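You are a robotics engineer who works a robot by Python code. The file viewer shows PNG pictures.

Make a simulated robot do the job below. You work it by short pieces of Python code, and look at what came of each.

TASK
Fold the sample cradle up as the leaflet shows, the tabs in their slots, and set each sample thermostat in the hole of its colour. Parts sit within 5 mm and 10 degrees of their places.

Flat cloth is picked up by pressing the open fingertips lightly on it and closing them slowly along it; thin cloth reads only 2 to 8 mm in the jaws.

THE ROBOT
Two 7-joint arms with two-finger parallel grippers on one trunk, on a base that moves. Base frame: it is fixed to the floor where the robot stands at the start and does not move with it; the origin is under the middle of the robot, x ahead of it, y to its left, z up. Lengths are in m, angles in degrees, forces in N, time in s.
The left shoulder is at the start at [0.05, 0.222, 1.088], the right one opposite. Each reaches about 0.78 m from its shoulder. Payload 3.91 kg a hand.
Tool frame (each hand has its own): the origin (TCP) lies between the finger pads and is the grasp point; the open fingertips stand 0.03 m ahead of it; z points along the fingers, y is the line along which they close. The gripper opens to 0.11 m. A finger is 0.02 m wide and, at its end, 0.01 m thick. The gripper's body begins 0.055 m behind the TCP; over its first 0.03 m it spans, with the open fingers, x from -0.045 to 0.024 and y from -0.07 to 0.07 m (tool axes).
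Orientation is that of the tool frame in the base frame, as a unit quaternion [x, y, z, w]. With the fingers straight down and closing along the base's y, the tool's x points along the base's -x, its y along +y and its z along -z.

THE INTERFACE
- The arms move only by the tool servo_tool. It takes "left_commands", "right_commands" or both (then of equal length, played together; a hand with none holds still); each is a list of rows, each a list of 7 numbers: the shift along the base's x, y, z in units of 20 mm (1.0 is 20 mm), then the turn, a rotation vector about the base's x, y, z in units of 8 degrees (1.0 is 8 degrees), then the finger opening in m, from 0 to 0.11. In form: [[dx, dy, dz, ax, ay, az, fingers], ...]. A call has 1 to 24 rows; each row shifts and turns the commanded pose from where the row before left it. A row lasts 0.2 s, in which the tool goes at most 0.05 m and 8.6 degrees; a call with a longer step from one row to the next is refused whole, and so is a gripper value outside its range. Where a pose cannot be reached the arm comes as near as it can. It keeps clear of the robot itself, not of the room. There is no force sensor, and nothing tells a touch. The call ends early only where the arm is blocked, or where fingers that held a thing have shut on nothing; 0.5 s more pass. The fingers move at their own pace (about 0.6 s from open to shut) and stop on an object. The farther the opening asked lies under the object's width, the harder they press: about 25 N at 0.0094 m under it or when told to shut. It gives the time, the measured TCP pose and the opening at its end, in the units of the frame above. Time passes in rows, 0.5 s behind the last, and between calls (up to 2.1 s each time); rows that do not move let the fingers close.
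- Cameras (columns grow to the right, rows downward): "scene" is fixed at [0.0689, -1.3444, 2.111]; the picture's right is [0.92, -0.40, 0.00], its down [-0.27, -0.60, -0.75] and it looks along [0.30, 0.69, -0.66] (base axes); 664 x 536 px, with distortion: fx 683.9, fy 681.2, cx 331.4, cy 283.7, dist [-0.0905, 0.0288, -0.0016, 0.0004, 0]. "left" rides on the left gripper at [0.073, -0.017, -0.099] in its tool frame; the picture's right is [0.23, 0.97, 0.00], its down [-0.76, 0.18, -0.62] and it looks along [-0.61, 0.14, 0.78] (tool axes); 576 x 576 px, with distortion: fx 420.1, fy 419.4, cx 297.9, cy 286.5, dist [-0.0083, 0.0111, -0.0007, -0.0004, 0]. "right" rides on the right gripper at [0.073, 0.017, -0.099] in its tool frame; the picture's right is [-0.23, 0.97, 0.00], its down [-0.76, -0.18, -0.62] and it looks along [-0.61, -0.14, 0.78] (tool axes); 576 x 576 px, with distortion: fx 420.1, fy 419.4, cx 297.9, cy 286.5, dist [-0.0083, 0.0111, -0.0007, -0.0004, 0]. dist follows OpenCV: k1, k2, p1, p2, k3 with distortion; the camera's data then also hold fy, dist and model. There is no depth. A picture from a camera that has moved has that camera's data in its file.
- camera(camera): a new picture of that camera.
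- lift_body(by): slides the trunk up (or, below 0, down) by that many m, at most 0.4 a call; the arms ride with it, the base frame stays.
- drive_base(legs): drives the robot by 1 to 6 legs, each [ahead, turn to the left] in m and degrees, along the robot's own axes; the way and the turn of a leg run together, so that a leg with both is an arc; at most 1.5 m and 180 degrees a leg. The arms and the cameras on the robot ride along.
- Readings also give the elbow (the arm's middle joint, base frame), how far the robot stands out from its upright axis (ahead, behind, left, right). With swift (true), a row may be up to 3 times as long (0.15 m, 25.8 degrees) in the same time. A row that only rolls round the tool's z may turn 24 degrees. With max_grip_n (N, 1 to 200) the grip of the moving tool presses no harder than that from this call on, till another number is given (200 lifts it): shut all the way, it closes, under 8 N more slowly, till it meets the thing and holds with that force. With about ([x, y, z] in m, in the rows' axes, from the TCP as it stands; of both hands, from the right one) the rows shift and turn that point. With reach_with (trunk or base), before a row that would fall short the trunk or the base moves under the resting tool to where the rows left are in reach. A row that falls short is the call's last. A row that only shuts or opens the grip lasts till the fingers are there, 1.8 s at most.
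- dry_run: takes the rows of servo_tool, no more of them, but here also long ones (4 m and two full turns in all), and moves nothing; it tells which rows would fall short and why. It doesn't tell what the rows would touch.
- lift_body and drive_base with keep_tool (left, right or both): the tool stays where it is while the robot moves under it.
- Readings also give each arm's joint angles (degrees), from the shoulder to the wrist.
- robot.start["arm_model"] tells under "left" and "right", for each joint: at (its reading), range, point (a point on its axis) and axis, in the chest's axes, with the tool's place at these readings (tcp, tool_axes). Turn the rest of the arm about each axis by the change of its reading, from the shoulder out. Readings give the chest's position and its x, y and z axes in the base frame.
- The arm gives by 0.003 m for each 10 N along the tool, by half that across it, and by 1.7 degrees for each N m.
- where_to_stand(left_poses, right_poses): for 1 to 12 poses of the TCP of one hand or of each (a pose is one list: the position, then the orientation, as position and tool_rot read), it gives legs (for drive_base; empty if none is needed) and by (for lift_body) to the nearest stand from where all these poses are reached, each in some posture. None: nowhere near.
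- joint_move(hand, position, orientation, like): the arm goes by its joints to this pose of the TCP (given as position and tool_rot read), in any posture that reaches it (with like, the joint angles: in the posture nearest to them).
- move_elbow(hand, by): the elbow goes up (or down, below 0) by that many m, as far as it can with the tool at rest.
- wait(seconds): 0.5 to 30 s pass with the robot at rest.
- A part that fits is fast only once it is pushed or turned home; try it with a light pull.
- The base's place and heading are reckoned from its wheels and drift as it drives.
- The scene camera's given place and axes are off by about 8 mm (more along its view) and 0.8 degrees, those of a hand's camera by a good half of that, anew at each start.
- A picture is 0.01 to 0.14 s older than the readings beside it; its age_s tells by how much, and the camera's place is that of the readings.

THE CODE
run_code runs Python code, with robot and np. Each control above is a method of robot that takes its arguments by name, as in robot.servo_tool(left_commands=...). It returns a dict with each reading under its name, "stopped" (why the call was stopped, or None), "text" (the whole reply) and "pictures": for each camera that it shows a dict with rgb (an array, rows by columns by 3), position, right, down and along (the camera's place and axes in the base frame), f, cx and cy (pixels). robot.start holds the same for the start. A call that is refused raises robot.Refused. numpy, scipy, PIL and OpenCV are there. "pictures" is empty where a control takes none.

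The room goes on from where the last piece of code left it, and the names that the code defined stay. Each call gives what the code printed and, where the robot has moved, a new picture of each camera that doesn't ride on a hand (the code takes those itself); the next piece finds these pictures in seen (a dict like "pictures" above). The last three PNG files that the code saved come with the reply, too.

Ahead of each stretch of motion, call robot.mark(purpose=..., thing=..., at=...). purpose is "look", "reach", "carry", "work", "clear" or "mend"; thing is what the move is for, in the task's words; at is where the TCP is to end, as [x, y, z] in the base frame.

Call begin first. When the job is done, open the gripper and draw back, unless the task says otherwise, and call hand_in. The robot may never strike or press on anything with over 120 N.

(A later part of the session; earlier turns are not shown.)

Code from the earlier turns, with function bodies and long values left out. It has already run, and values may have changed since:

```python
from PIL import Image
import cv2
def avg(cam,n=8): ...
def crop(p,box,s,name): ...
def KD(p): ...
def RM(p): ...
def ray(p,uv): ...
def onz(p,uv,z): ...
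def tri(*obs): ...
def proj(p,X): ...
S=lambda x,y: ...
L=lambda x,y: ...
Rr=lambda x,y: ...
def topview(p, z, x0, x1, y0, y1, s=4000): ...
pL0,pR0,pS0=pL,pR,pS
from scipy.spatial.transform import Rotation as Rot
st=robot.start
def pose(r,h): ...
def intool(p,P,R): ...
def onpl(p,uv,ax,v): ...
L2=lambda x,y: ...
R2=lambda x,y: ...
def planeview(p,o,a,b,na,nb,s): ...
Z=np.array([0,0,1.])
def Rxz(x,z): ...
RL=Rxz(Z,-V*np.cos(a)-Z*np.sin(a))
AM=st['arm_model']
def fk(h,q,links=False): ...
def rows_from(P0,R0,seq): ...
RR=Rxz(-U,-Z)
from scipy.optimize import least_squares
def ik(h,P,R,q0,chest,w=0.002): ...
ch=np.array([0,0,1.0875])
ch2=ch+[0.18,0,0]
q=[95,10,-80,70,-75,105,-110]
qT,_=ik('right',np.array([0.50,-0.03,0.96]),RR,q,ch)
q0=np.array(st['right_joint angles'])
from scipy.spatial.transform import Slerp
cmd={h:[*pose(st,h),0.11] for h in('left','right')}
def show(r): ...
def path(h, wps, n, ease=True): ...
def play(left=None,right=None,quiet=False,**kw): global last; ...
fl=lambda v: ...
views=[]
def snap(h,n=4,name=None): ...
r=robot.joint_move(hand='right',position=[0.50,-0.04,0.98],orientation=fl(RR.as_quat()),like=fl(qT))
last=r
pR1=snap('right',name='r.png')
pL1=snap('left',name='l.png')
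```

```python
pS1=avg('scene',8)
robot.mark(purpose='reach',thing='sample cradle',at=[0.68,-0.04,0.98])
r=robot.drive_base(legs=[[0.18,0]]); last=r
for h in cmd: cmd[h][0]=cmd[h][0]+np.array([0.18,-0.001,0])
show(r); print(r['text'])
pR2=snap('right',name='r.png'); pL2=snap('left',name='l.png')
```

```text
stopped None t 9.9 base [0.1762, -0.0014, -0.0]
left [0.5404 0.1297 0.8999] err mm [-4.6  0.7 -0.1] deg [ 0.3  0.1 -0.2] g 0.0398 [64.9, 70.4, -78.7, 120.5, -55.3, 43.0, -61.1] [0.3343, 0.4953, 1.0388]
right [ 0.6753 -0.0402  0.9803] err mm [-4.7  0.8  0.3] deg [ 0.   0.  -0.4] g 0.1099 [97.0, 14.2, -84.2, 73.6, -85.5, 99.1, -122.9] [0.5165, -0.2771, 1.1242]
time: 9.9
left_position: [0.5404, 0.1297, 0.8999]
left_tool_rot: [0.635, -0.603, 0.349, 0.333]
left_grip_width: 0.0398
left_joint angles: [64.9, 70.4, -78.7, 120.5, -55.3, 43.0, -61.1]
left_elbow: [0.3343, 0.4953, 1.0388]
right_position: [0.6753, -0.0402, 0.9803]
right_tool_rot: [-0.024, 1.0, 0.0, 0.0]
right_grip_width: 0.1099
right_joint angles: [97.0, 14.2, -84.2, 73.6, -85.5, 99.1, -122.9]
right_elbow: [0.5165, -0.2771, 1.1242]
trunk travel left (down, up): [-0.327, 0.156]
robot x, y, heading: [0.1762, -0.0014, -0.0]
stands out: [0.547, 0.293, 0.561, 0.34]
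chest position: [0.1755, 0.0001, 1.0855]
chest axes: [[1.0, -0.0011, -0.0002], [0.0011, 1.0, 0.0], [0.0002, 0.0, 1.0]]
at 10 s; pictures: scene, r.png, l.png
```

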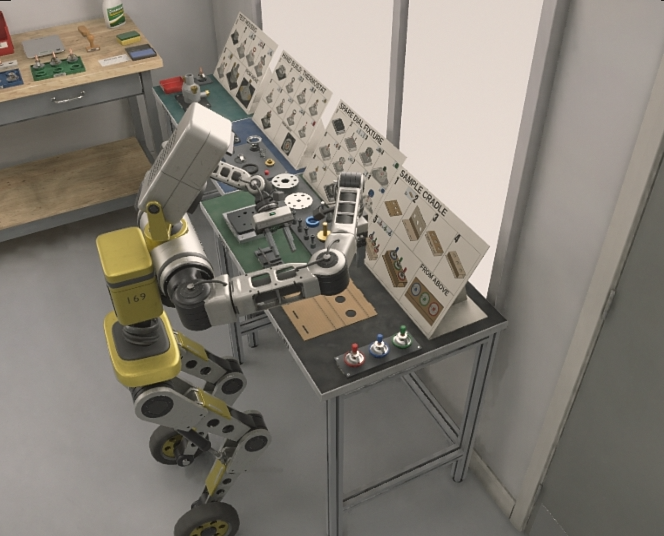

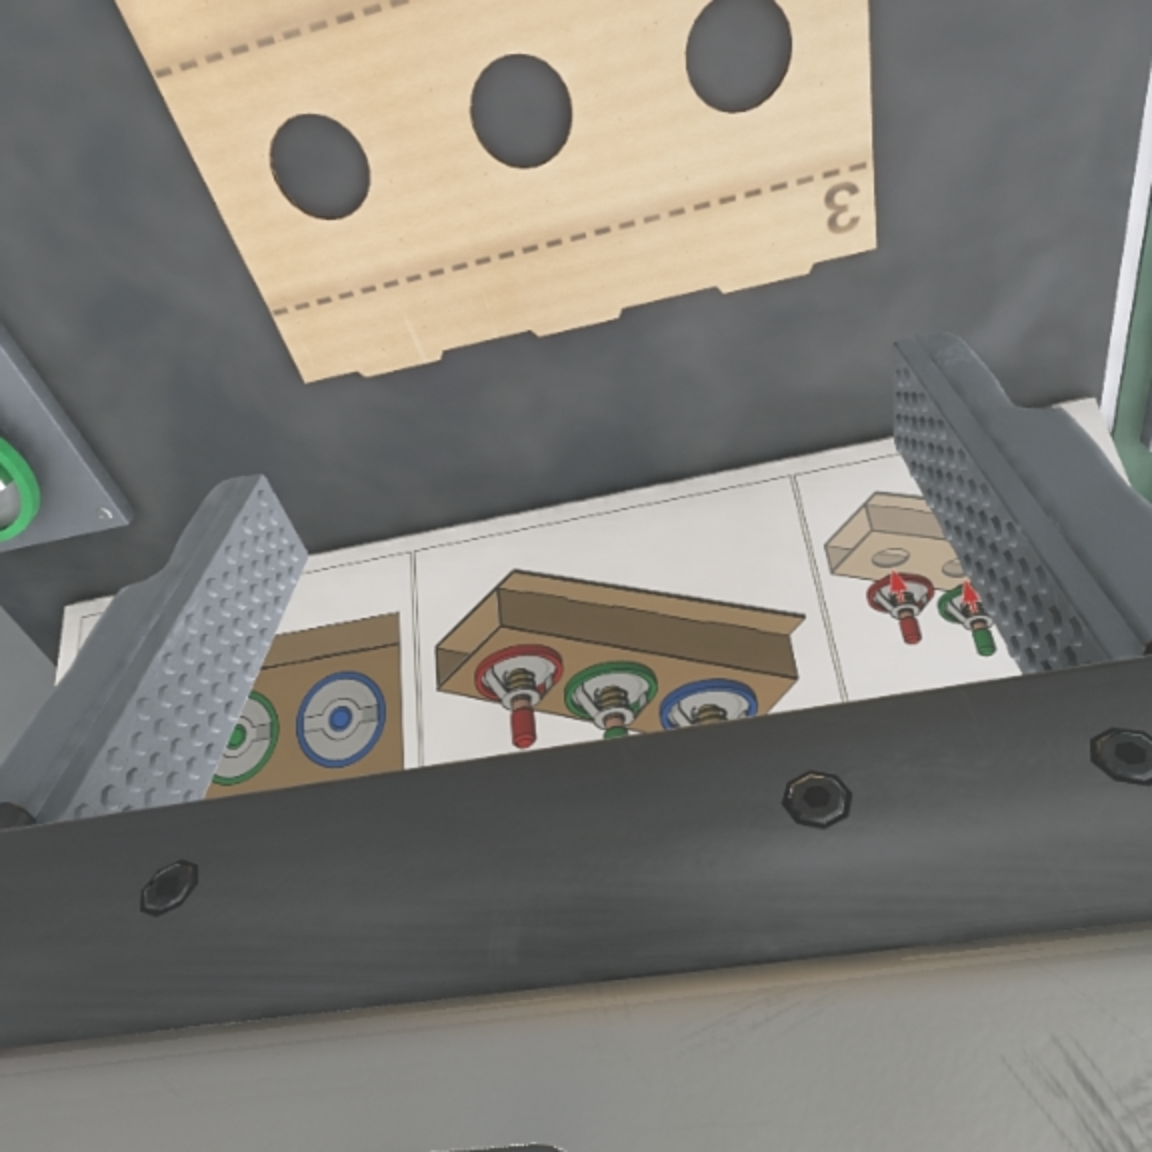

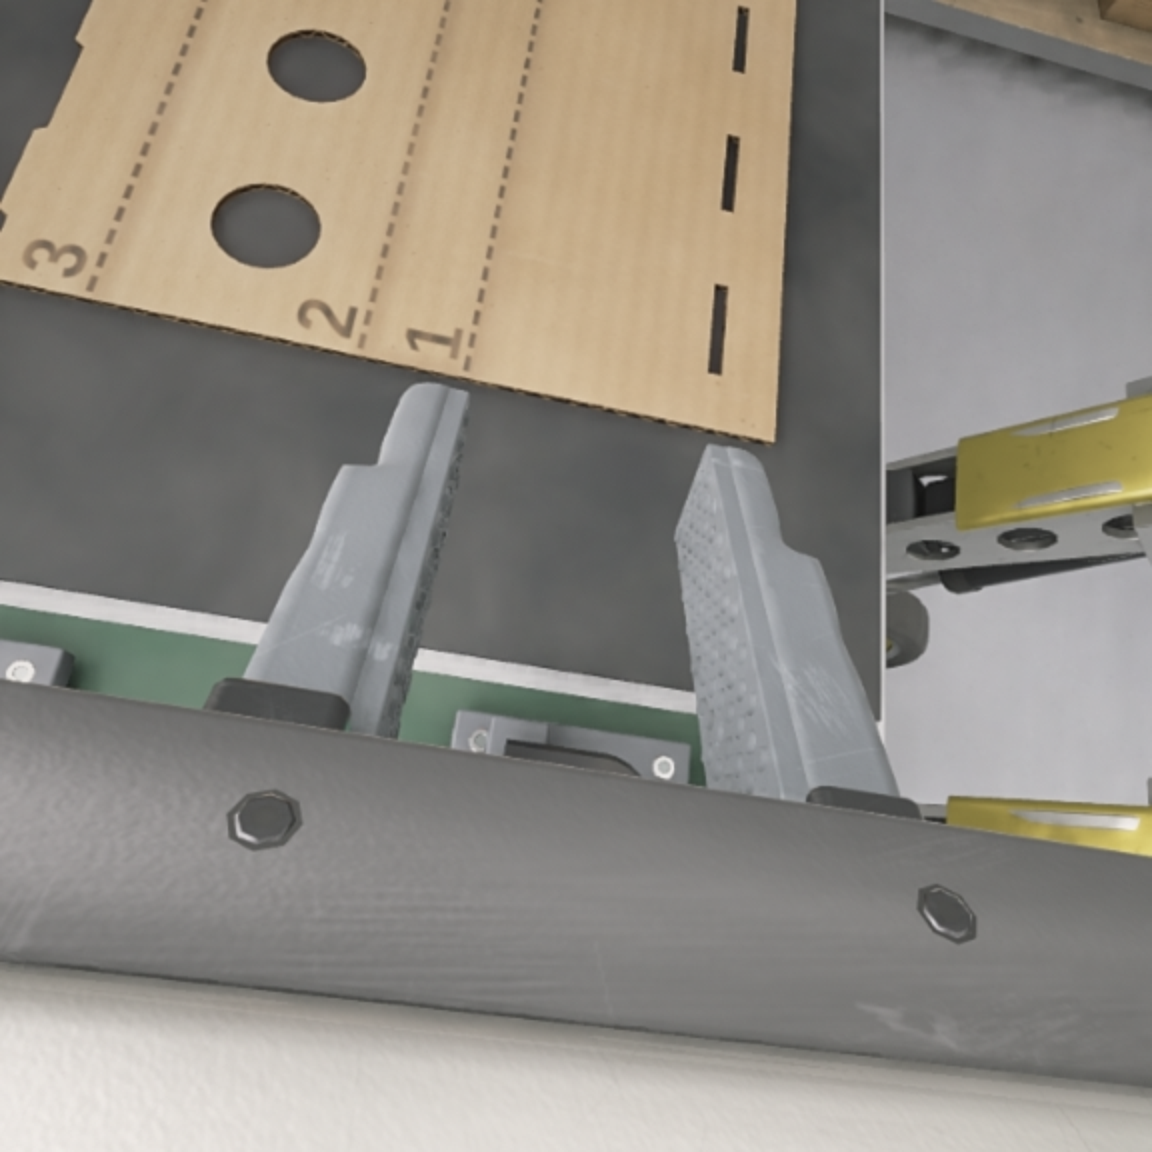

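```python
for p,h in((pL0,'left'),(pR0,'right')):
    p['hand']=h; p['P'],p['R']=pose(st,h); p['g']=0.11
def camR(p): return Rot.from_matrix(RM(p))
MN={}
for h,vs in(('left',[pL0,pL1,pL2]),('right',[pR0,pR1,pR2])):
    rr=[p['R'].inv()*camR(p) for p in vs]; m=Rot.concatenate(rr).mean()
    print(h,[np.degrees((x*m.inv()).as_rotvec()).round(2) for x in rr],[p['R'].inv().apply(p['position']-p['P']) for p in vs])
    MN[h]=(np.array([0.073,-0.017 if h=='left' else 0.017,-0.099]),m)
def toolpose(p):
    t,m=MN[p['hand']]; R=camR(p)*m.inv(); P=np.array(p['position'])-R.apply(t)
    return (P+p['P'])/2,Rot.concatenate([R,p['R']]).mean()
H2=lambda x,y:(x/2-.5,y/2-.5)
def blob(p,uv,hx,hy,z=0.803):
    c=onz(p,uv,z); s=8000
    im=topview(p,z,c[0]-hx,c[0]+hx,c[1]-hy,c[1]+hy,s).astype(float)[...,0]
    th=(im[im.shape[0]//2,im.shape[1]//2]+np.median(np.r_[im[0],im[-1]]))/2
    n,lab=cv2.connectedComponents((im<th).astype(np.uint8)); m=(lab==lab[im.shape[0]//2,im.shape[1]//2]).astype(np.uint8)
    cn=max(cv2.findContours(m,cv2.RETR_EXTERNAL,cv2.CHAIN_APPROX_NONE)[0],key=len); M=cv2.moments(cv2.convexHull(cn))
    X=np.array([c[0]+hx-M['m01']/M['m00']/s,c[1]+hy-M['m10']/M['m00']/s,z]); return tuple(proj(p,X)[0])
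OBS=[(pL0,0,dict(A=L(1187,347),B=L(2,149),C=L(1109,1207),h1=L(963,986),h2=L(669,947),s1=L(979,417),s3=L(249,299),s3l=L(347,315))),
(pR0,0,dict(D=Rr(923,1149),s3l=Rr(1139,462),s2r=Rr(1286,425))),
(pR1,0,dict(A=H2(831,99),B=H2(210,262),C=H2(864,641),D=H2(444,712),s1=H2(719,202),s2=H2(523,250),s3=H2(339,296),h1=H2(767,544),h2=H2(616,573),h3=H2(472,600),s3l=H2(385.5,284.5),s2r=H2(473,262.5))),
(pL1,0,dict(A=H2(181,280),s1=H2(140,164),s2l=H2(188,44))),
(pR2,1,dict(C=H2(877,247),D=H2(305,383),h2=H2(521,111),h3=H2(320,166))),
(pL2,1,dict(A=H2(775,441),s1=H2(718,330),s2=H2(730,173),s3=H2(741,39),h1=H2(266,226),h2=H2(317,66),s2l=H2(727.5,211),s2r=H2(733.5,136),s3l=H2(738.5,72)))]
for p,e,f in OBS:
    for k in f:
        if k in('h1','h2','h3'): n=blob(p,f[k],.019,.019)
        elif k in('s1','s2','s3'): n=blob(p,f[k],.007,.019)
        else: continue
        if np.linalg.norm(np.subtract(n,f[k]))<2: f[k]=n
        else: print('no',k,n,f[k])
FING={'left':[(L2(735,313),1,1,.11),(L2(626,518),-1,1,.11),(L(631,368),1,-1,.11),(L(634,620),-1,-1,.11),(H2(470,392),1,-1,.04),(H2(711,444),1,1,.04),(H2(674,538),-1,1,.04)],
'right':[(R2(786,221),1,-1,.11),(R2(928,470),-1,-1,.11),(Rr(783,403),1,1,.11),(Rr(785,660),-1,1,.11)]}
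def mk(p,P,R,mount):
    q=dict(p); q['position']=P+R.apply(mount[0]); M=(R*mount[1]).as_matrix(); q['right'],q['down'],q['along']=M.T; return q
def bundle():
    global MT,FT,sol
    names=sorted({k for _,_,f in OBS for k in f}); x0=[]
    for k in names:
        p,e,f=[o for o in OBS if k in o[2]][-1]; x0+=list(onz(p,f[k],0.803)[:2])
    n=len(x0)
    def un(x):
        mt={h:(MN[h][0]+x[n+1+6*i:n+4+6*i],Rot.from_rotvec(x[n+4+6*i:n+7+6*i])*MN[h][1]) for i,h in enumerate(('left','right'))}
        return {k:np.array([x[2*i],x[2*i+1],x[n]]) for i,k in enumerate(names)},mt,x[n+13:n+16],x[n+16:n+19],x[n+19:].reshape(-1,6)
    def res(x,v=False):
        ft,mt,od,fg,nz=un(x); out=[]
        for (p,e,f),z in zip(OBS,nz):
            P,R=toolpose(p); P=P+z[:3]; R=Rot.from_rotvec(z[3:])*R
            if e==0: Q=Rot.from_rotvec([0,0,od[2]]); P=Q.apply(P)+[od[0],od[1],0]; R=Q*R
            d=proj(mk(p,P,R,mt[p['hand']]),[ft[k] for k in f])-np.array(list(f.values())); out+=list(d.ravel()/0.4)
            if v: print(p['hand'],np.abs(d).max().round(2),(z[:3]*1000).round(1),np.degrees(z[3:]).round(2))
        for h in FING:
            q=mk(pL0,np.zeros(3),Rot.identity(),mt[h])
            d=proj(q,[[sx*(0.0097+fg[0]),sy*(g/2+fg[1]),0.03+fg[2]] for uv,sx,sy,g in FING[h]])-np.array([a[0] for a in FING[h]]); out+=list(d.ravel()/0.6)
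            if v: print('fing',np.abs(d).max())
        out+=list(x[n+1:n+13]/np.tile([.003]*3+[.006]*3,2))+list(od/[.004,.003,.006])+list(fg/[.0004,.0005,.0005])+list((nz/([.0005]*3+[.0012]*3)).ravel())
        return np.array(out)
    sol=least_squares(res,np.r_[x0,0.803,np.zeros(18+6*len(OBS))],x_scale=1e-3); res(sol.x,True)
    FT,MT,od,fg,_=un(sol.x); sd=np.sqrt(np.diag(np.linalg.inv(sol.jac.T@sol.jac)))
    print(FT,'\nmount',sol.x[n+1:n+13],'odo',od,'fg',fg,'sd z',sd[n],sd[:2])
bundle()
def cal(p): return mk(p,*toolpose(p),MT[p['hand']])
```

```text
left [array([ 0.02, -0.06, -0.05]), array([-0.1 ,  0.07,  0.1 ]), array([ 0.08, -0.01, -0.05])] [array([ 0.072 , -0.0185, -0.0995]), array([ 0.0735, -0.0186, -0.1   ]), array([ 0.0739, -0.0186, -0.0986])]
right [array([ 0.02, -0.1 ,  0.09]), array([-0.02,  0.06, -0.09]), array([ 0.  ,  0.05, -0.  ])] [array([ 0.0725,  0.0172, -0.0987]), array([ 0.0737,  0.0179, -0.0993]), array([ 0.0723,  0.0168, -0.0982])]
left 0.4 [-0.2 -0.1 -0.3] [ 0.01  0.03 -0.01]
right 0.32 [0.3 0.1 0.1] [ 0.02 -0.02 -0.02]
right 0.19 [-0.3 -0.3  0.4] [-0.02  0.    0.02]
left 0.29 [ 0.3  0.3 -0.2] [0.03 0.   0.01]
right 0.14 [-0.2 -0.1  0. ] [-0.01  0.01  0.01]
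left 0.22 [0.2 0.1 0. ] [-0.01 -0.01  0.  ]
fing 1.8670147215712518
fing 0.3505786754392375
{'A': array([0.4788, 0.037 , 0.8031]), 'B': array([ 0.4915, -0.1622,  0.8031]), 'C': array([0.7008, 0.0514, 0.8031]), 'D': array([ 0.7134, -0.1489,  0.8031]), 'h1': array([0.6392, 0.0111, 0.8031]), 'h2': array([ 0.6431, -0.0528,  0.8031]), 'h3': array([ 0.647 , -0.1166,  0.8031]), 's1': array([0.5016, 0.0025, 0.8031]), 's2': array([ 0.5055, -0.0614,  0.8031]), 's2l': array([ 0.5045, -0.0449,  0.8031]), 's2r': array([ 0.5064, -0.0779,  0.8031]), 's3': array([ 0.5094, -0.125 ,  0.8031]), 's3l': array([ 0.5083, -0.1085,  0.8031])} 
mount [ 0.0026  0.0021  0.0004  0.0017  0.006  -0.0073  0.0022  0.0038 -0.0019 -0.003  -0.0019 -0.0025] odo [-0.001  -0.0005  0.0019] fg [ 0.0001  0.0009 -0.0004] sd z 0.0008140696470796622 [0.0005 0.0006]
at 10 s; pictures: none, as the robot has not moved
```

```python
yaw=np.radians(3.6); U=np.array([np.cos(yaw),np.sin(yaw),0]); V=np.array([-np.sin(yaw),np.cos(yaw),0])
A0=FT['A'].copy()
for k in FT: print(k,round((FT[k]-A0)@U*1000,1),round((FT[k]-A0)@V*1000,1))
for p,nm in((pR1,'r.png'),(pL2,'l.png'),(pR2,None)):
    v=planeview(cal(p),A0+0.24*U+0.02*V,-V,-U,0.24,0.26,5000)
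    if nm: Image.fromarray(v).save(nm)
    prof=v[:,370:490,0].mean(1); uu=240-np.arange(len(prof))/5
    print([round(uu[(abs(uu-c)<4)][np.argmin(prof[abs(uu-c)<4])],1) for c in(95,125,198)])
    prof=v[:,250:330,0].mean(1); e=np.where(np.diff((prof>(prof.max()+prof[:20].mean())/2).astype(int))!=0)[0]; print(uu[e])
crop(pL1,(0,90,110,160),10,'a.png')
```

```text
A 0.0 0.0
B 0.2 -199.6
C 222.5 0.4
D 222.5 -200.2
h1 158.5 -35.9
h2 158.4 -99.9
h3 158.3 -163.9
s1 20.6 -35.9
s2 20.5 -99.9
s2l 20.5 -83.4
s2r 20.4 -116.5
s3 20.5 -163.6
s3l 20.4 -147.1
[np.float64(95.4), np.float64(125.4), np.float64(197.4)]
[227.2 174.  145.4  24.4  19.6   1.8]
[np.float64(94.2), np.float64(124.2), np.float64(196.2)]
[225.8 172.2 145.4  22.4  18.4  -0.4]
[np.float64(98.8), np.float64(128.8), np.float64(196.8)]
[226.2 173.4]
at 10 s; pictures: r.png, l.png, a.png
```

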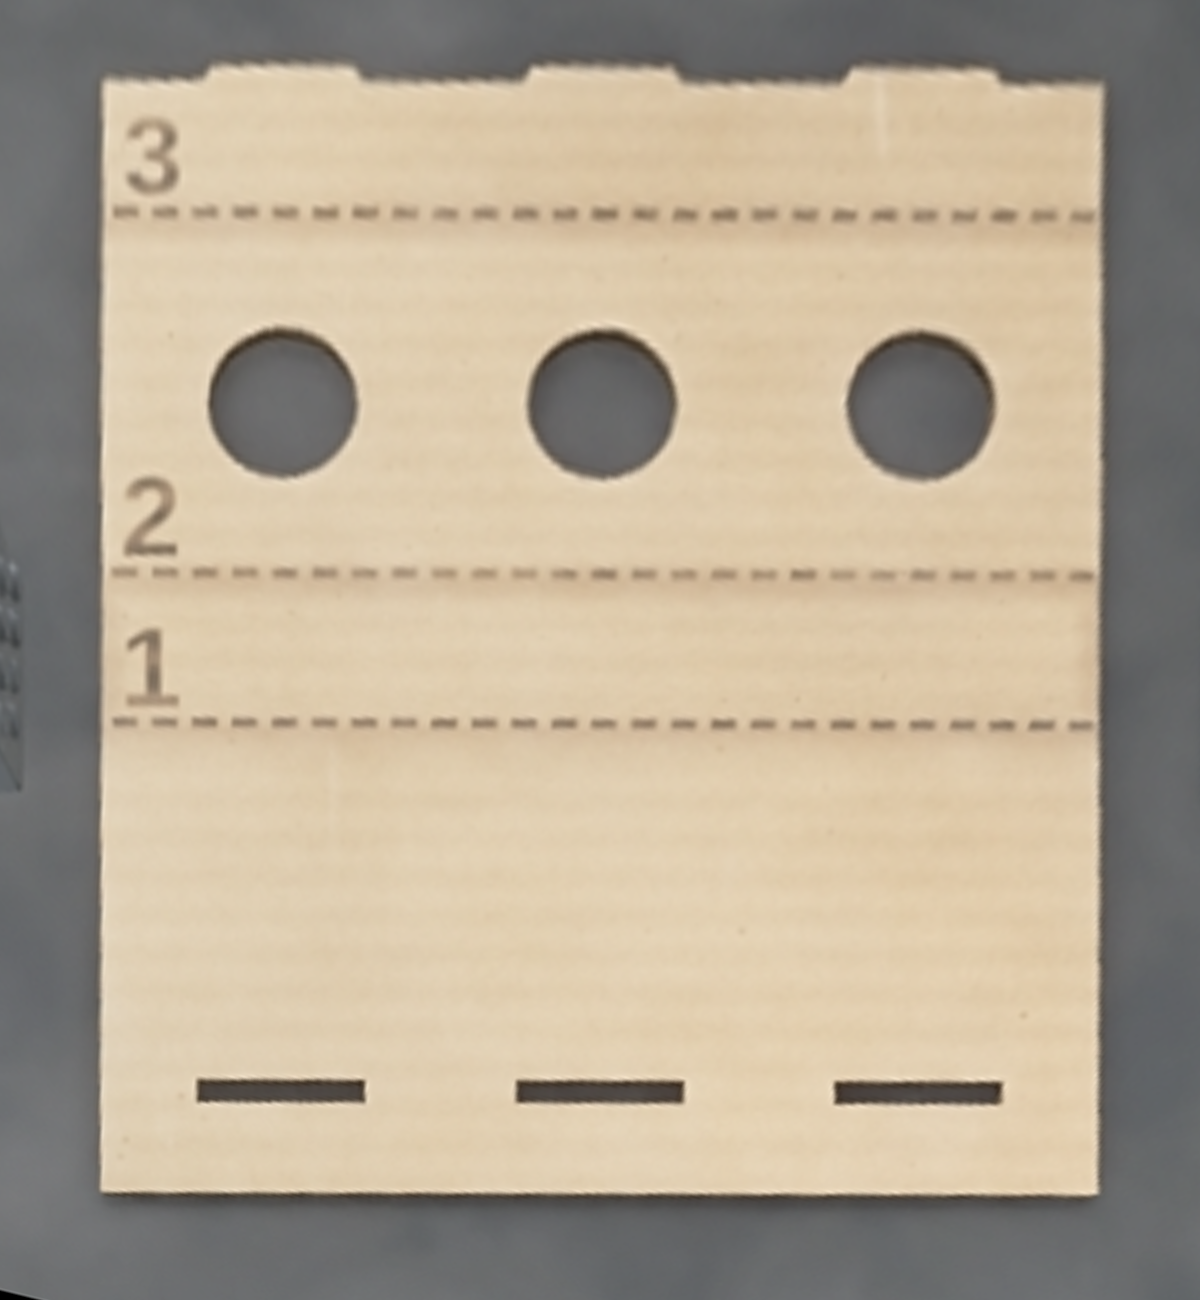

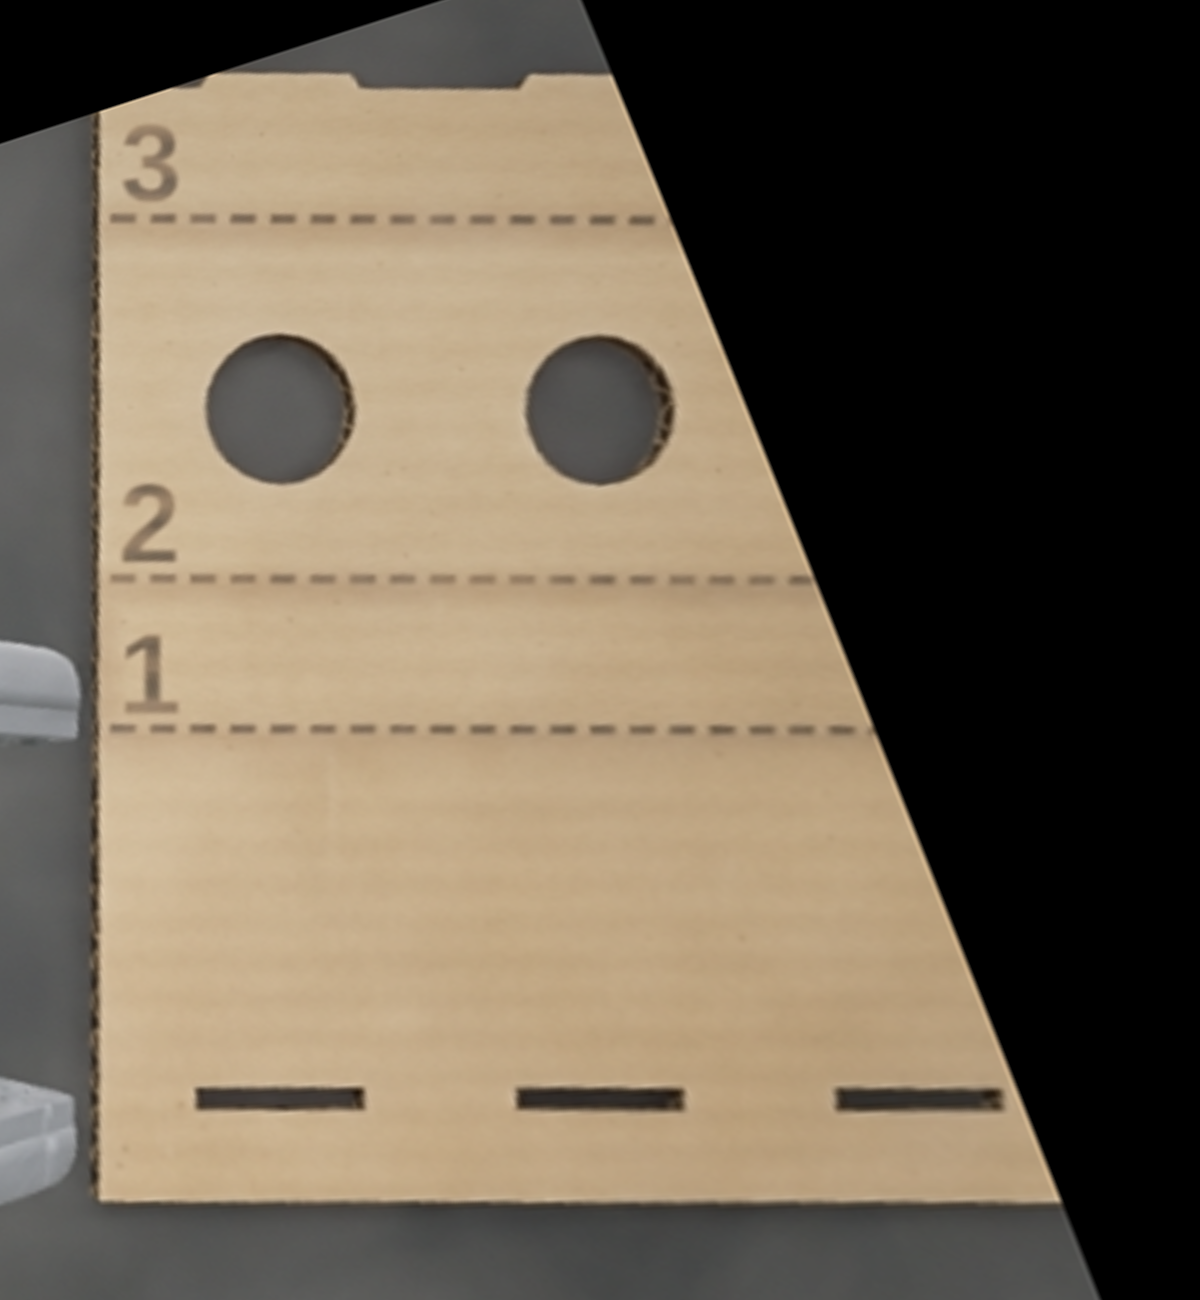

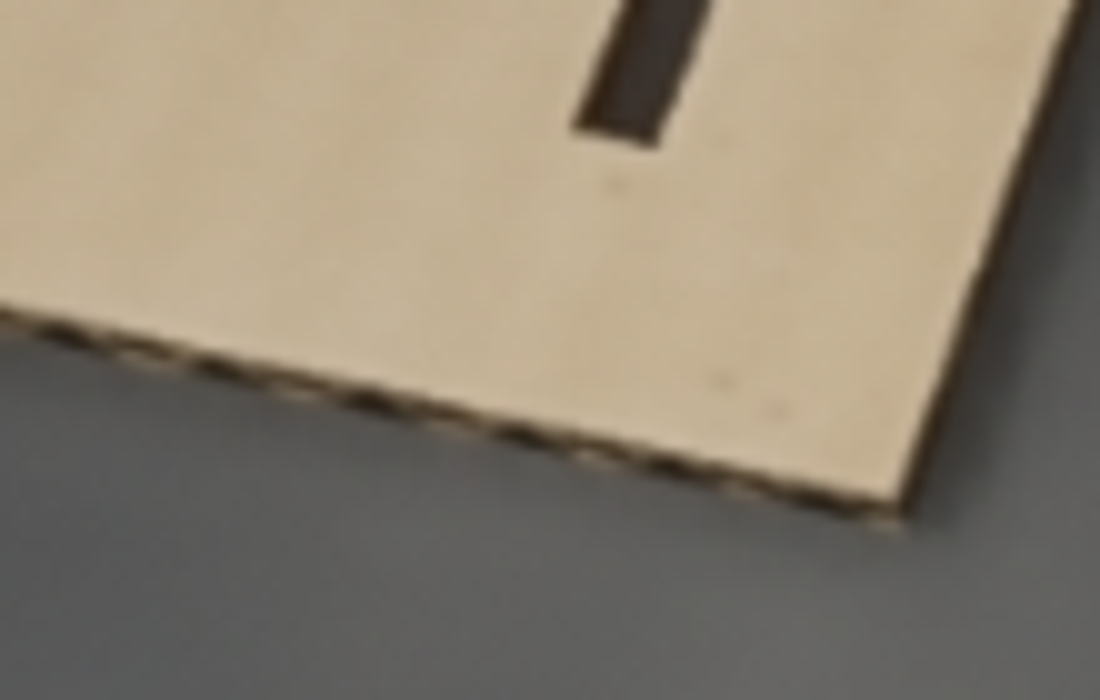

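```python
crop(pL2,(215,340,365,400),9,'l.png'); crop(pL0,(315,195,385,275),14,'r.png')
pS2=avg('scene',8); crop(pS2,(225,165,325,275),11,'a.png')
```

```text
at 10 s; pictures: l.png, r.png, a.png
```

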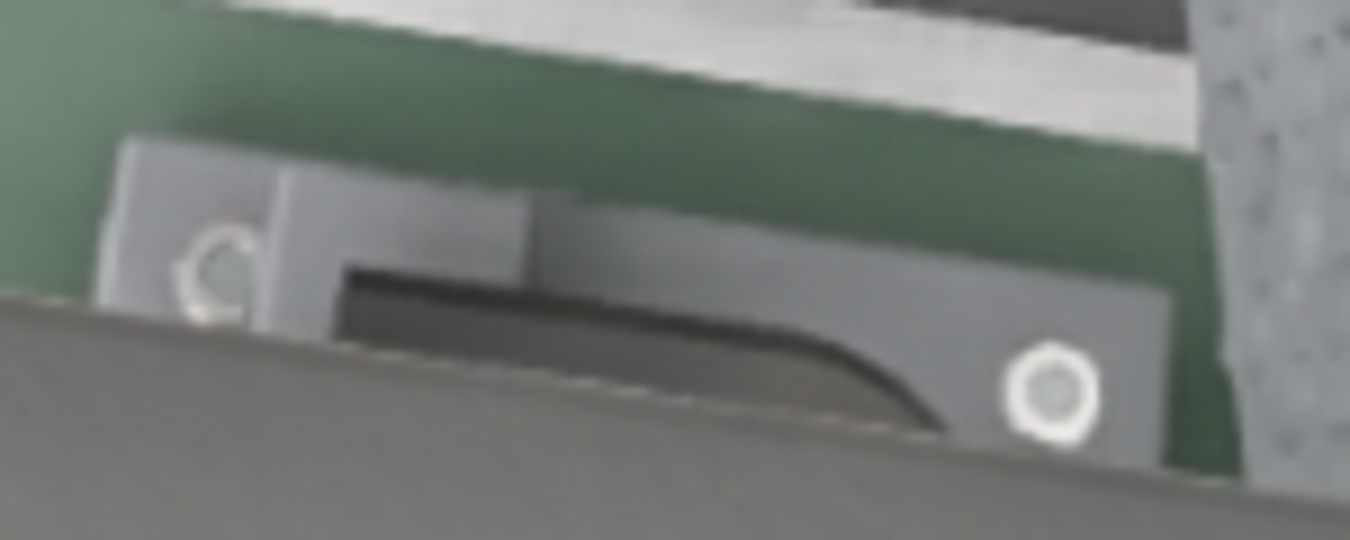

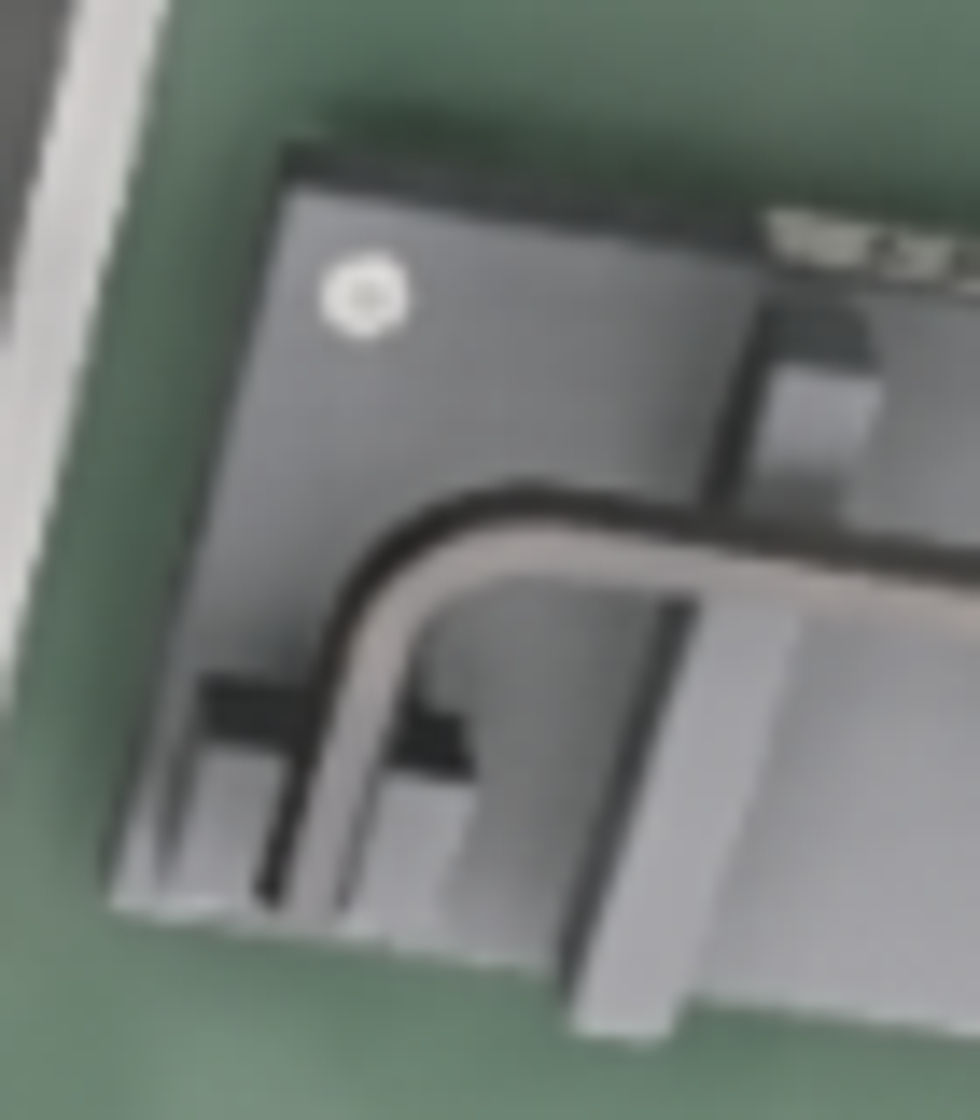

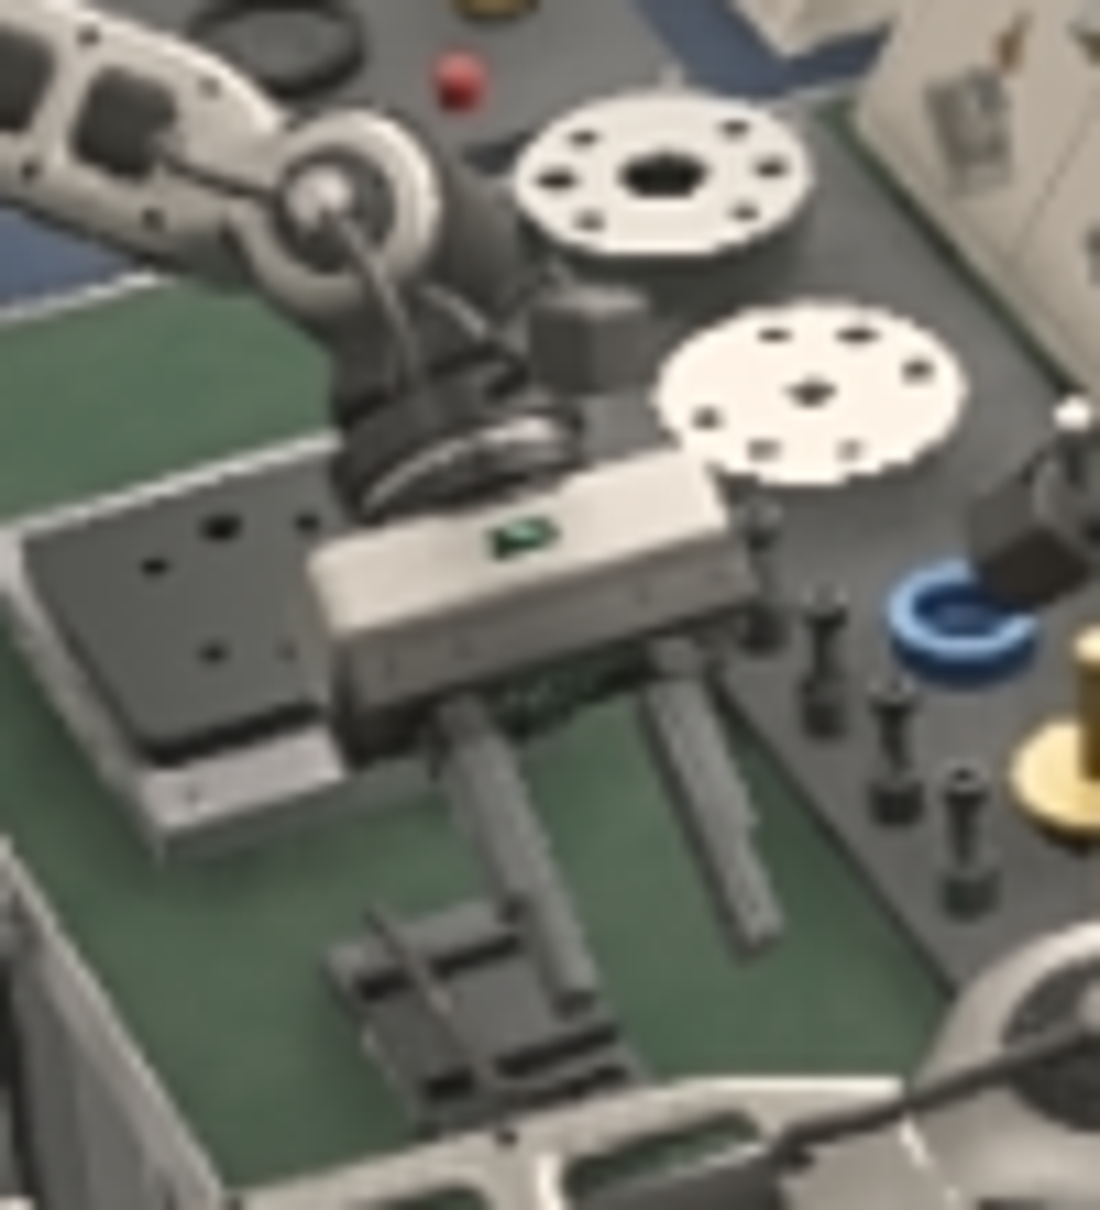

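```python
a2=lambda x,y:(215+x/9-.5,340+y/9-.5); a0=lambda x,y:(315+x/14-.5,195+y/14-.5)
O=A0+0.0924*U; O[2]=0.8001   # crease 1, left edge, table level
def uvz(P): d=np.array(P)-O; return np.array([d@U,d@V,d[2]])*1000
def W(u,v,z): return O+(u*U+v*V+z*Z)/1000
for nm,u2,u0 in(('screw',a2(1052,394),a0(365,296)),('block',a2(530,195),a0(200,742)),('key',a2(340,320),a0(310,920))):
    X,e=tri((cal(pL2),u2),(cal(pL0),u0)); q=uvz(X); print(nm,q,e,[round(3+(q[1]+5.5)*np.tan(np.radians(a))-35/np.cos(np.radians(a))-q[2],1) for a in(30,31,32)])
```

```text
screw [-64.5512 101.9271   9.7252] [np.float64(0.0007703815315167378), np.float64(0.0007703815315167774)] [np.float64(14.9), np.float64(17.0), np.float64(19.1)]
block [-33.0087  96.8634  18.5013] [np.float64(0.0006574550923960142), np.float64(0.0006574550923960618)] [np.float64(3.2), np.float64(5.2), np.float64(7.2)]
key [-23.7625 105.966   25.1037] [np.float64(0.00019889680952189854), np.float64(0.0001988968095219184)] [np.float64(1.8), np.float64(4.0), np.float64(6.3)]
at 10 s; pictures: none, as the robot has not moved
```

```python
def RLa(a): a=np.radians(a); return Rxz(Z,-V*np.cos(a)-Z*np.sin(a))
RR=Rxz(-U,-Z)
def LP(u,v,z,a=33,g=0.04): R=RLa(a); return (W(u,v,z)-R.apply([-0.01,0,0.03]),R,g)
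def RP(u,z,v=-62,g=0.054,tilt=0):
    R=Rot.from_rotvec(-V*np.radians(tilt))*RR; return (W(u,v,z)-R.apply([0.01,0,0.03]),R,g)
cmd['left']=[*toolpose(pL2),0.04]; cmd['right']=[*toolpose(pR2),0.11]
l=LP(-36,-4,13); rr=RP(141,14)
robot.mark(purpose='reach',thing='sample cradle',at=fl(rr[0]))
r=play(left=path('left',[l],10),right=path('right',[rr],10))
pR3=snap('right',name='r.png'); pL3=snap('left',name='l.png')
def tips():
    P,R=pose(last,'left'); print('L tips',[uvz(P+R.apply([-0.01,s*(last['left_grip_width']/2+.005),0.03])).round(1) for s in(-1,1)])
    P,R=pose(last,'right'); print('R front edges',[uvz(P+R.apply([0.01,s*(last['right_grip_width']/2+.005),0.03])).round(1) for s in(-1,1)])
tips()
```

```text
stopped None t 12.7 base [0.1726, 0.0026, -0.4]
left [0.5344 0.0558 0.8364] err mm [ 0.3 -0.4 -1.4] deg [-0.2 -0.2 -0.1] g 0.0398 [61.7, 56.9, -87.3, 119.0, -74.3, 30.2, -48.5] [0.3849, 0.4599, 1.0004]
right [ 0.7251 -0.0091  0.8433] err mm [-0.5  0.5 -0.8] deg [-0.1 -0.   0.3] g 0.0545 [84.6, 2.0, -90.9, 51.0, -93.5, 85.9, -134.7] [0.5224, -0.2133, 1.0579]
L tips [array([-10.7,  -4.6,  11.7]), array([-60.5,  -4.5,  11.6])]
R front edges [array([140.7, -93.8,  13.3]), array([140.4, -29.3,  13.1])]
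at 13 s; pictures: scene, r.png, l.png
```

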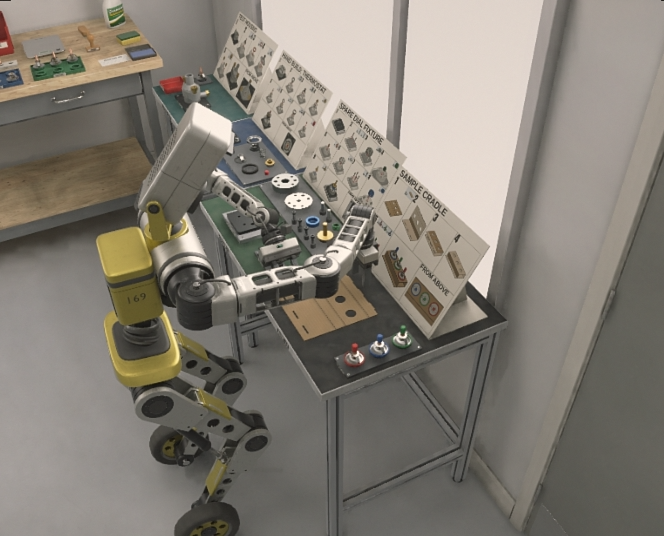

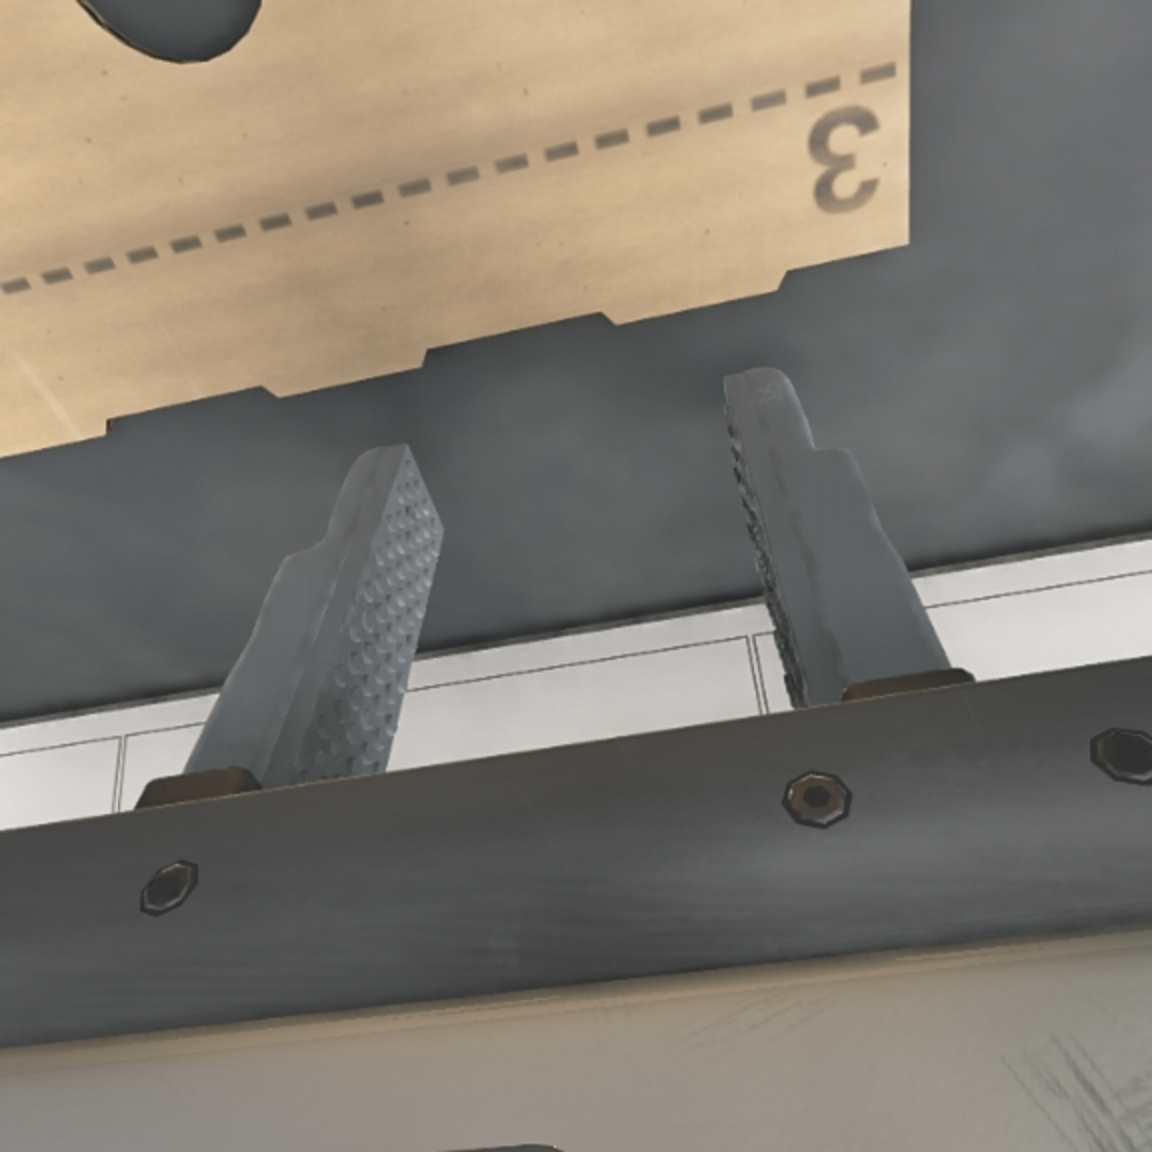

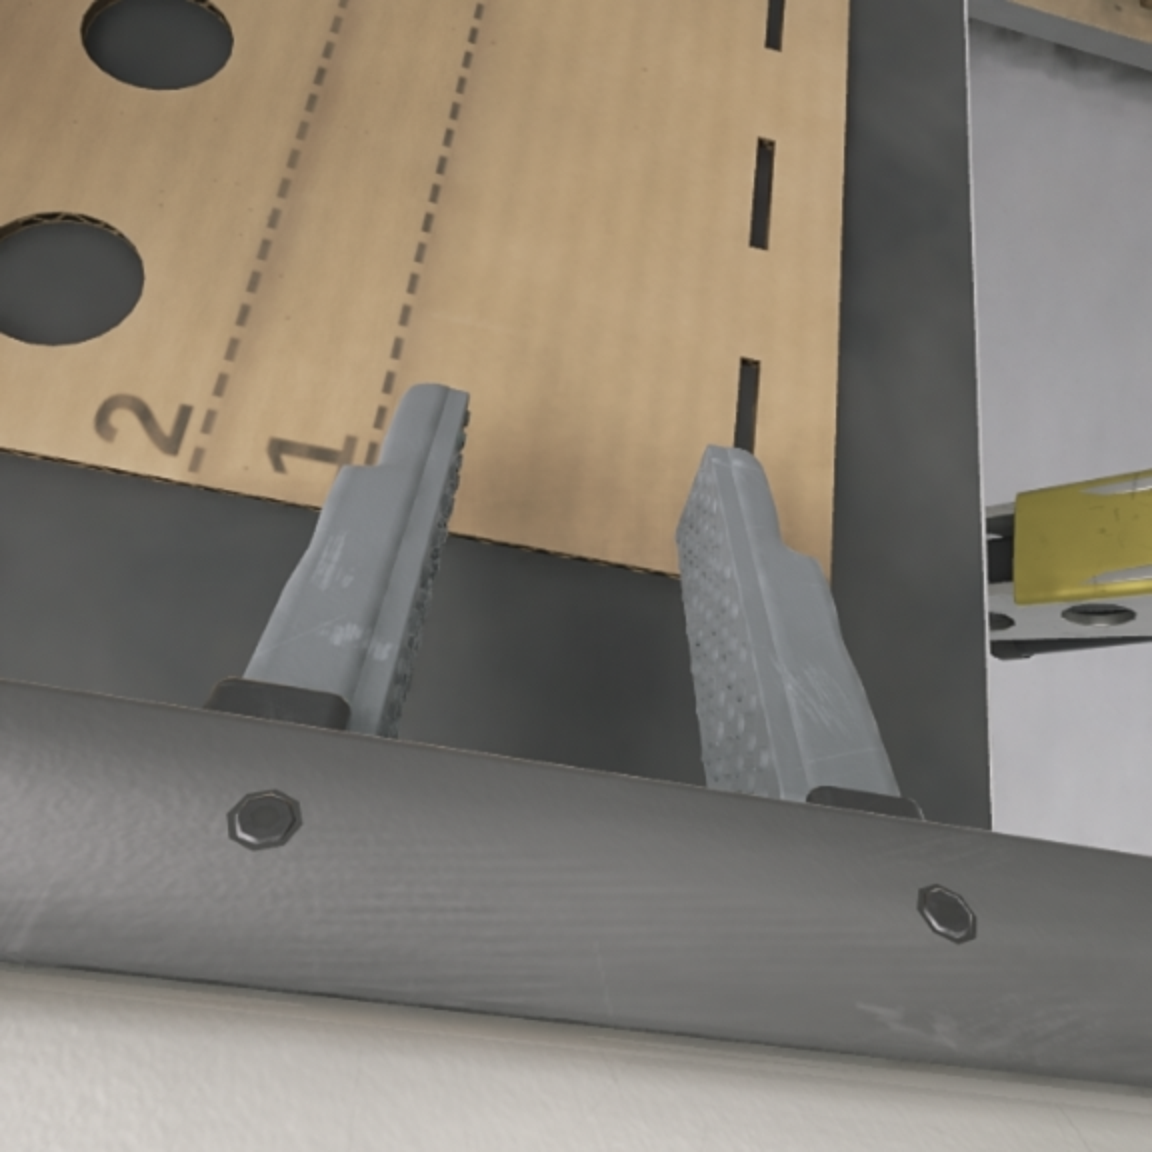

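```python
OBS.append((pR3,1,dict(C=H2(909.5,243),t1a=H2(778,290),t1b=H2(617,325),t2a=H2(423,366),t2b=H2(279,398),t3a=H2(107,434),d3a=H2(877.5,72))))
OBS[4][2].update(t1a=H2(811,273),t1b=H2(724,294),t2a=H2(620,318),t2b=H2(539,336.5),t3a=H2(442,359),d3a=H2(859,166.5))
OBS.append((pL3,1,dict(s2=blob(pL3,H2(762,193),.007,.019),s2l=H2(758.5,248),s2r=H2(767,139),s3l=H2(773.5,50),d2a=H2(196,460),s1r=H2(751,359))))
OBS[5][2].update(d2a=H2(362,341.5),d3a=H2(93.5,282.5),s1r=H2(721.5,285.5))
OBS[2][2].update(s1r=H2(666.5,215),d2a=H2(841,460.5),d3a=H2(851,600.5),s2l=H2(572.5,238.5))
FING['right']+=[(H2(407,443),1,-1,.054),(H2(444,527),-1,-1,.054),(H2(724,376),1,1,.054)]
bundle()
for k in FT: print(k,uvz(FT[k]).round(1))
nz=sol.x[-6*len(OBS):].reshape(-1,6)
for p,z,t in((pR3,nz[-2],[.01,0,.03]),(pL3,nz[-1],[-.01,0,.03])):
    P,R=toolpose(p); print(uvz(P+z[:3]+(Rot.from_rotvec(z[3:])*R).apply(t)), np.degrees((Rot.from_rotvec(z[3:])*R*p['cmd'][1].inv()).as_rotvec()))
```

```text
left 0.35 [-0.2 -0.1 -0.2] [ 0.01  0.02 -0.02]
right 0.27 [0.3 0.1 0.1] [ 0.02 -0.03 -0.02]
right 0.34 [-0.4 -0.3  0.4] [-0.01  0.01  0.02]
left 0.33 [ 0.2  0.2 -0.3] [0.04 0.01 0.01]
right 0.5 [-0.3 -0.3 -0.4] [-0.03  0.02  0.02]
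left 0.37 [ 0.1  0.  -0.1] [-0.   -0.01  0.01]
right 0.26 [0.5 0.  0.6] [ 0.   -0.   -0.01]
left 0.19 [-0.2  0.3 -0.1] [-0.01  0.01 -0.01]
fing 1.985013899262185
fing 1.2970487645836215
{'A': array([0.4785, 0.0369, 0.8031]), 'B': array([ 0.4912, -0.1627,  0.8031]), 'C': array([0.7008, 0.0512, 0.8031]), 'D': array([ 0.7133, -0.1493,  0.8031]), 'd2a': array([0.6032, 0.0405, 0.8031]), 'd3a': array([0.675 , 0.0448, 0.8031]), 'h1': array([0.6391, 0.011 , 0.8031]), 'h2': array([ 0.643 , -0.0531,  0.8031]), 'h3': array([ 0.6469, -0.117 ,  0.8031]), 's1': array([0.5014, 0.0023, 0.8031]), 's1r': array([ 0.5023, -0.0144,  0.8031]), 's2': array([ 0.5053, -0.0616,  0.8031]), 's2l': array([ 0.5043, -0.045 ,  0.8031]), 's2r': array([ 0.5062, -0.0783,  0.8031]), 's3': array([ 0.5092, -0.1254,  0.8031]), 's3l': array([ 0.5081, -0.1088,  0.8031]), 't1a': array([0.7053, 0.0296, 0.8031]), 't1b': array([0.7072, 0.0013, 0.8031]), 't2a': array([ 0.7092, -0.0345,  0.8031]), 't2b': array([ 0.7111, -0.0628,  0.8031]), 't3a': array([ 0.7131, -0.0984,  0.8031])} 
mount [ 0.0026  0.002  -0.0001  0.0015  0.0068 -0.0078  0.0021  0.004  -0.0023 -0.002  -0.0015 -0.0027] odo [-0.0013 -0.0004  0.0012] fg [ 0.0001  0.001  -0.0006] sd z 0.0006120799967868643 [0.0004 0.0005]
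A [-92.6  -0.1   3. ]
B [ -92.5 -200.1    3. ]
C [130.1   0.2   3. ]
D [ 130.  -200.7    3. ]
d2a [32.  -4.4  3. ]
d3a [104.   -4.6   3. ]
h1 [ 66.  -36.1   3. ]
h2 [  65.9 -100.2    3. ]
h3 [  65.8 -164.3    3. ]
s1 [-72. -36.   3.]
s1r [-72.1 -52.8   3. ]
s2 [ -72.1 -100.1    3. ]
s2l [-72.1 -83.4   3. ]
s2r [ -72.3 -116.8    3. ]
s3 [ -72.2 -164.     3. ]
s3l [ -72.3 -147.4    3. ]
t1a [133.2 -21.6   3. ]
t1b [133.3 -50.    3. ]
t2a [133.1 -85.8   3. ]
t2b [ 133.2 -114.2    3. ]
t3a [ 133.  -149.8    3. ]
[141.0544 -61.6242  14.2921] [-0.1403  0.1111  0.1938]
[-35.986   -4.4289  12.1835] [-0.2744 -0.2295 -0.1905]
at 13 s; pictures: none, as the robot has not moved
```

```python
l=LP(-36,-5,-0.5); rr=RP(131.0,-0.3)
robot.mark(purpose='reach',thing='sample cradle',at=fl(rr[0]))
r=play(left=path('left',[l],4)+[l]*4,right=path('right',[RP(137,-0.5)],5)+[RP(134.5,-0.4),RP(132.5,-0.3),rr])
pR4=snap('right',name='r.png'); pL4=snap('left',name='l.png'); tips()
```

```text
stopped None t 14.5 base [0.1726, 0.0026, -0.4]
left [0.5367 0.0537 0.8265] err mm [ 2.6 -1.5  2.2] deg [-0.5 -0.2 -0.1] g 0.0398 [60.3, 56.0, -87.3, 117.5, -74.1, 29.5, -49.9] [0.3846, 0.4589, 0.997]
right [ 0.7173 -0.0105  0.83  ] err mm [ 1.7 -0.3  0.2] deg [-0.1 -0.   0.2] g 0.0546 [83.2, 3.5, -91.6, 54.4, -94.4, 84.5, -132.6] [0.5224, -0.2209, 1.048]
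L tips [array([-8.6, -7. ,  1.9]), array([-58.4,  -6.9,   1.8])]
R front edges [array([132.8, -94.8,  -0. ]), array([132.6, -30.2,  -0.2])]
at 15 s; pictures: scene, r.png, l.png
```

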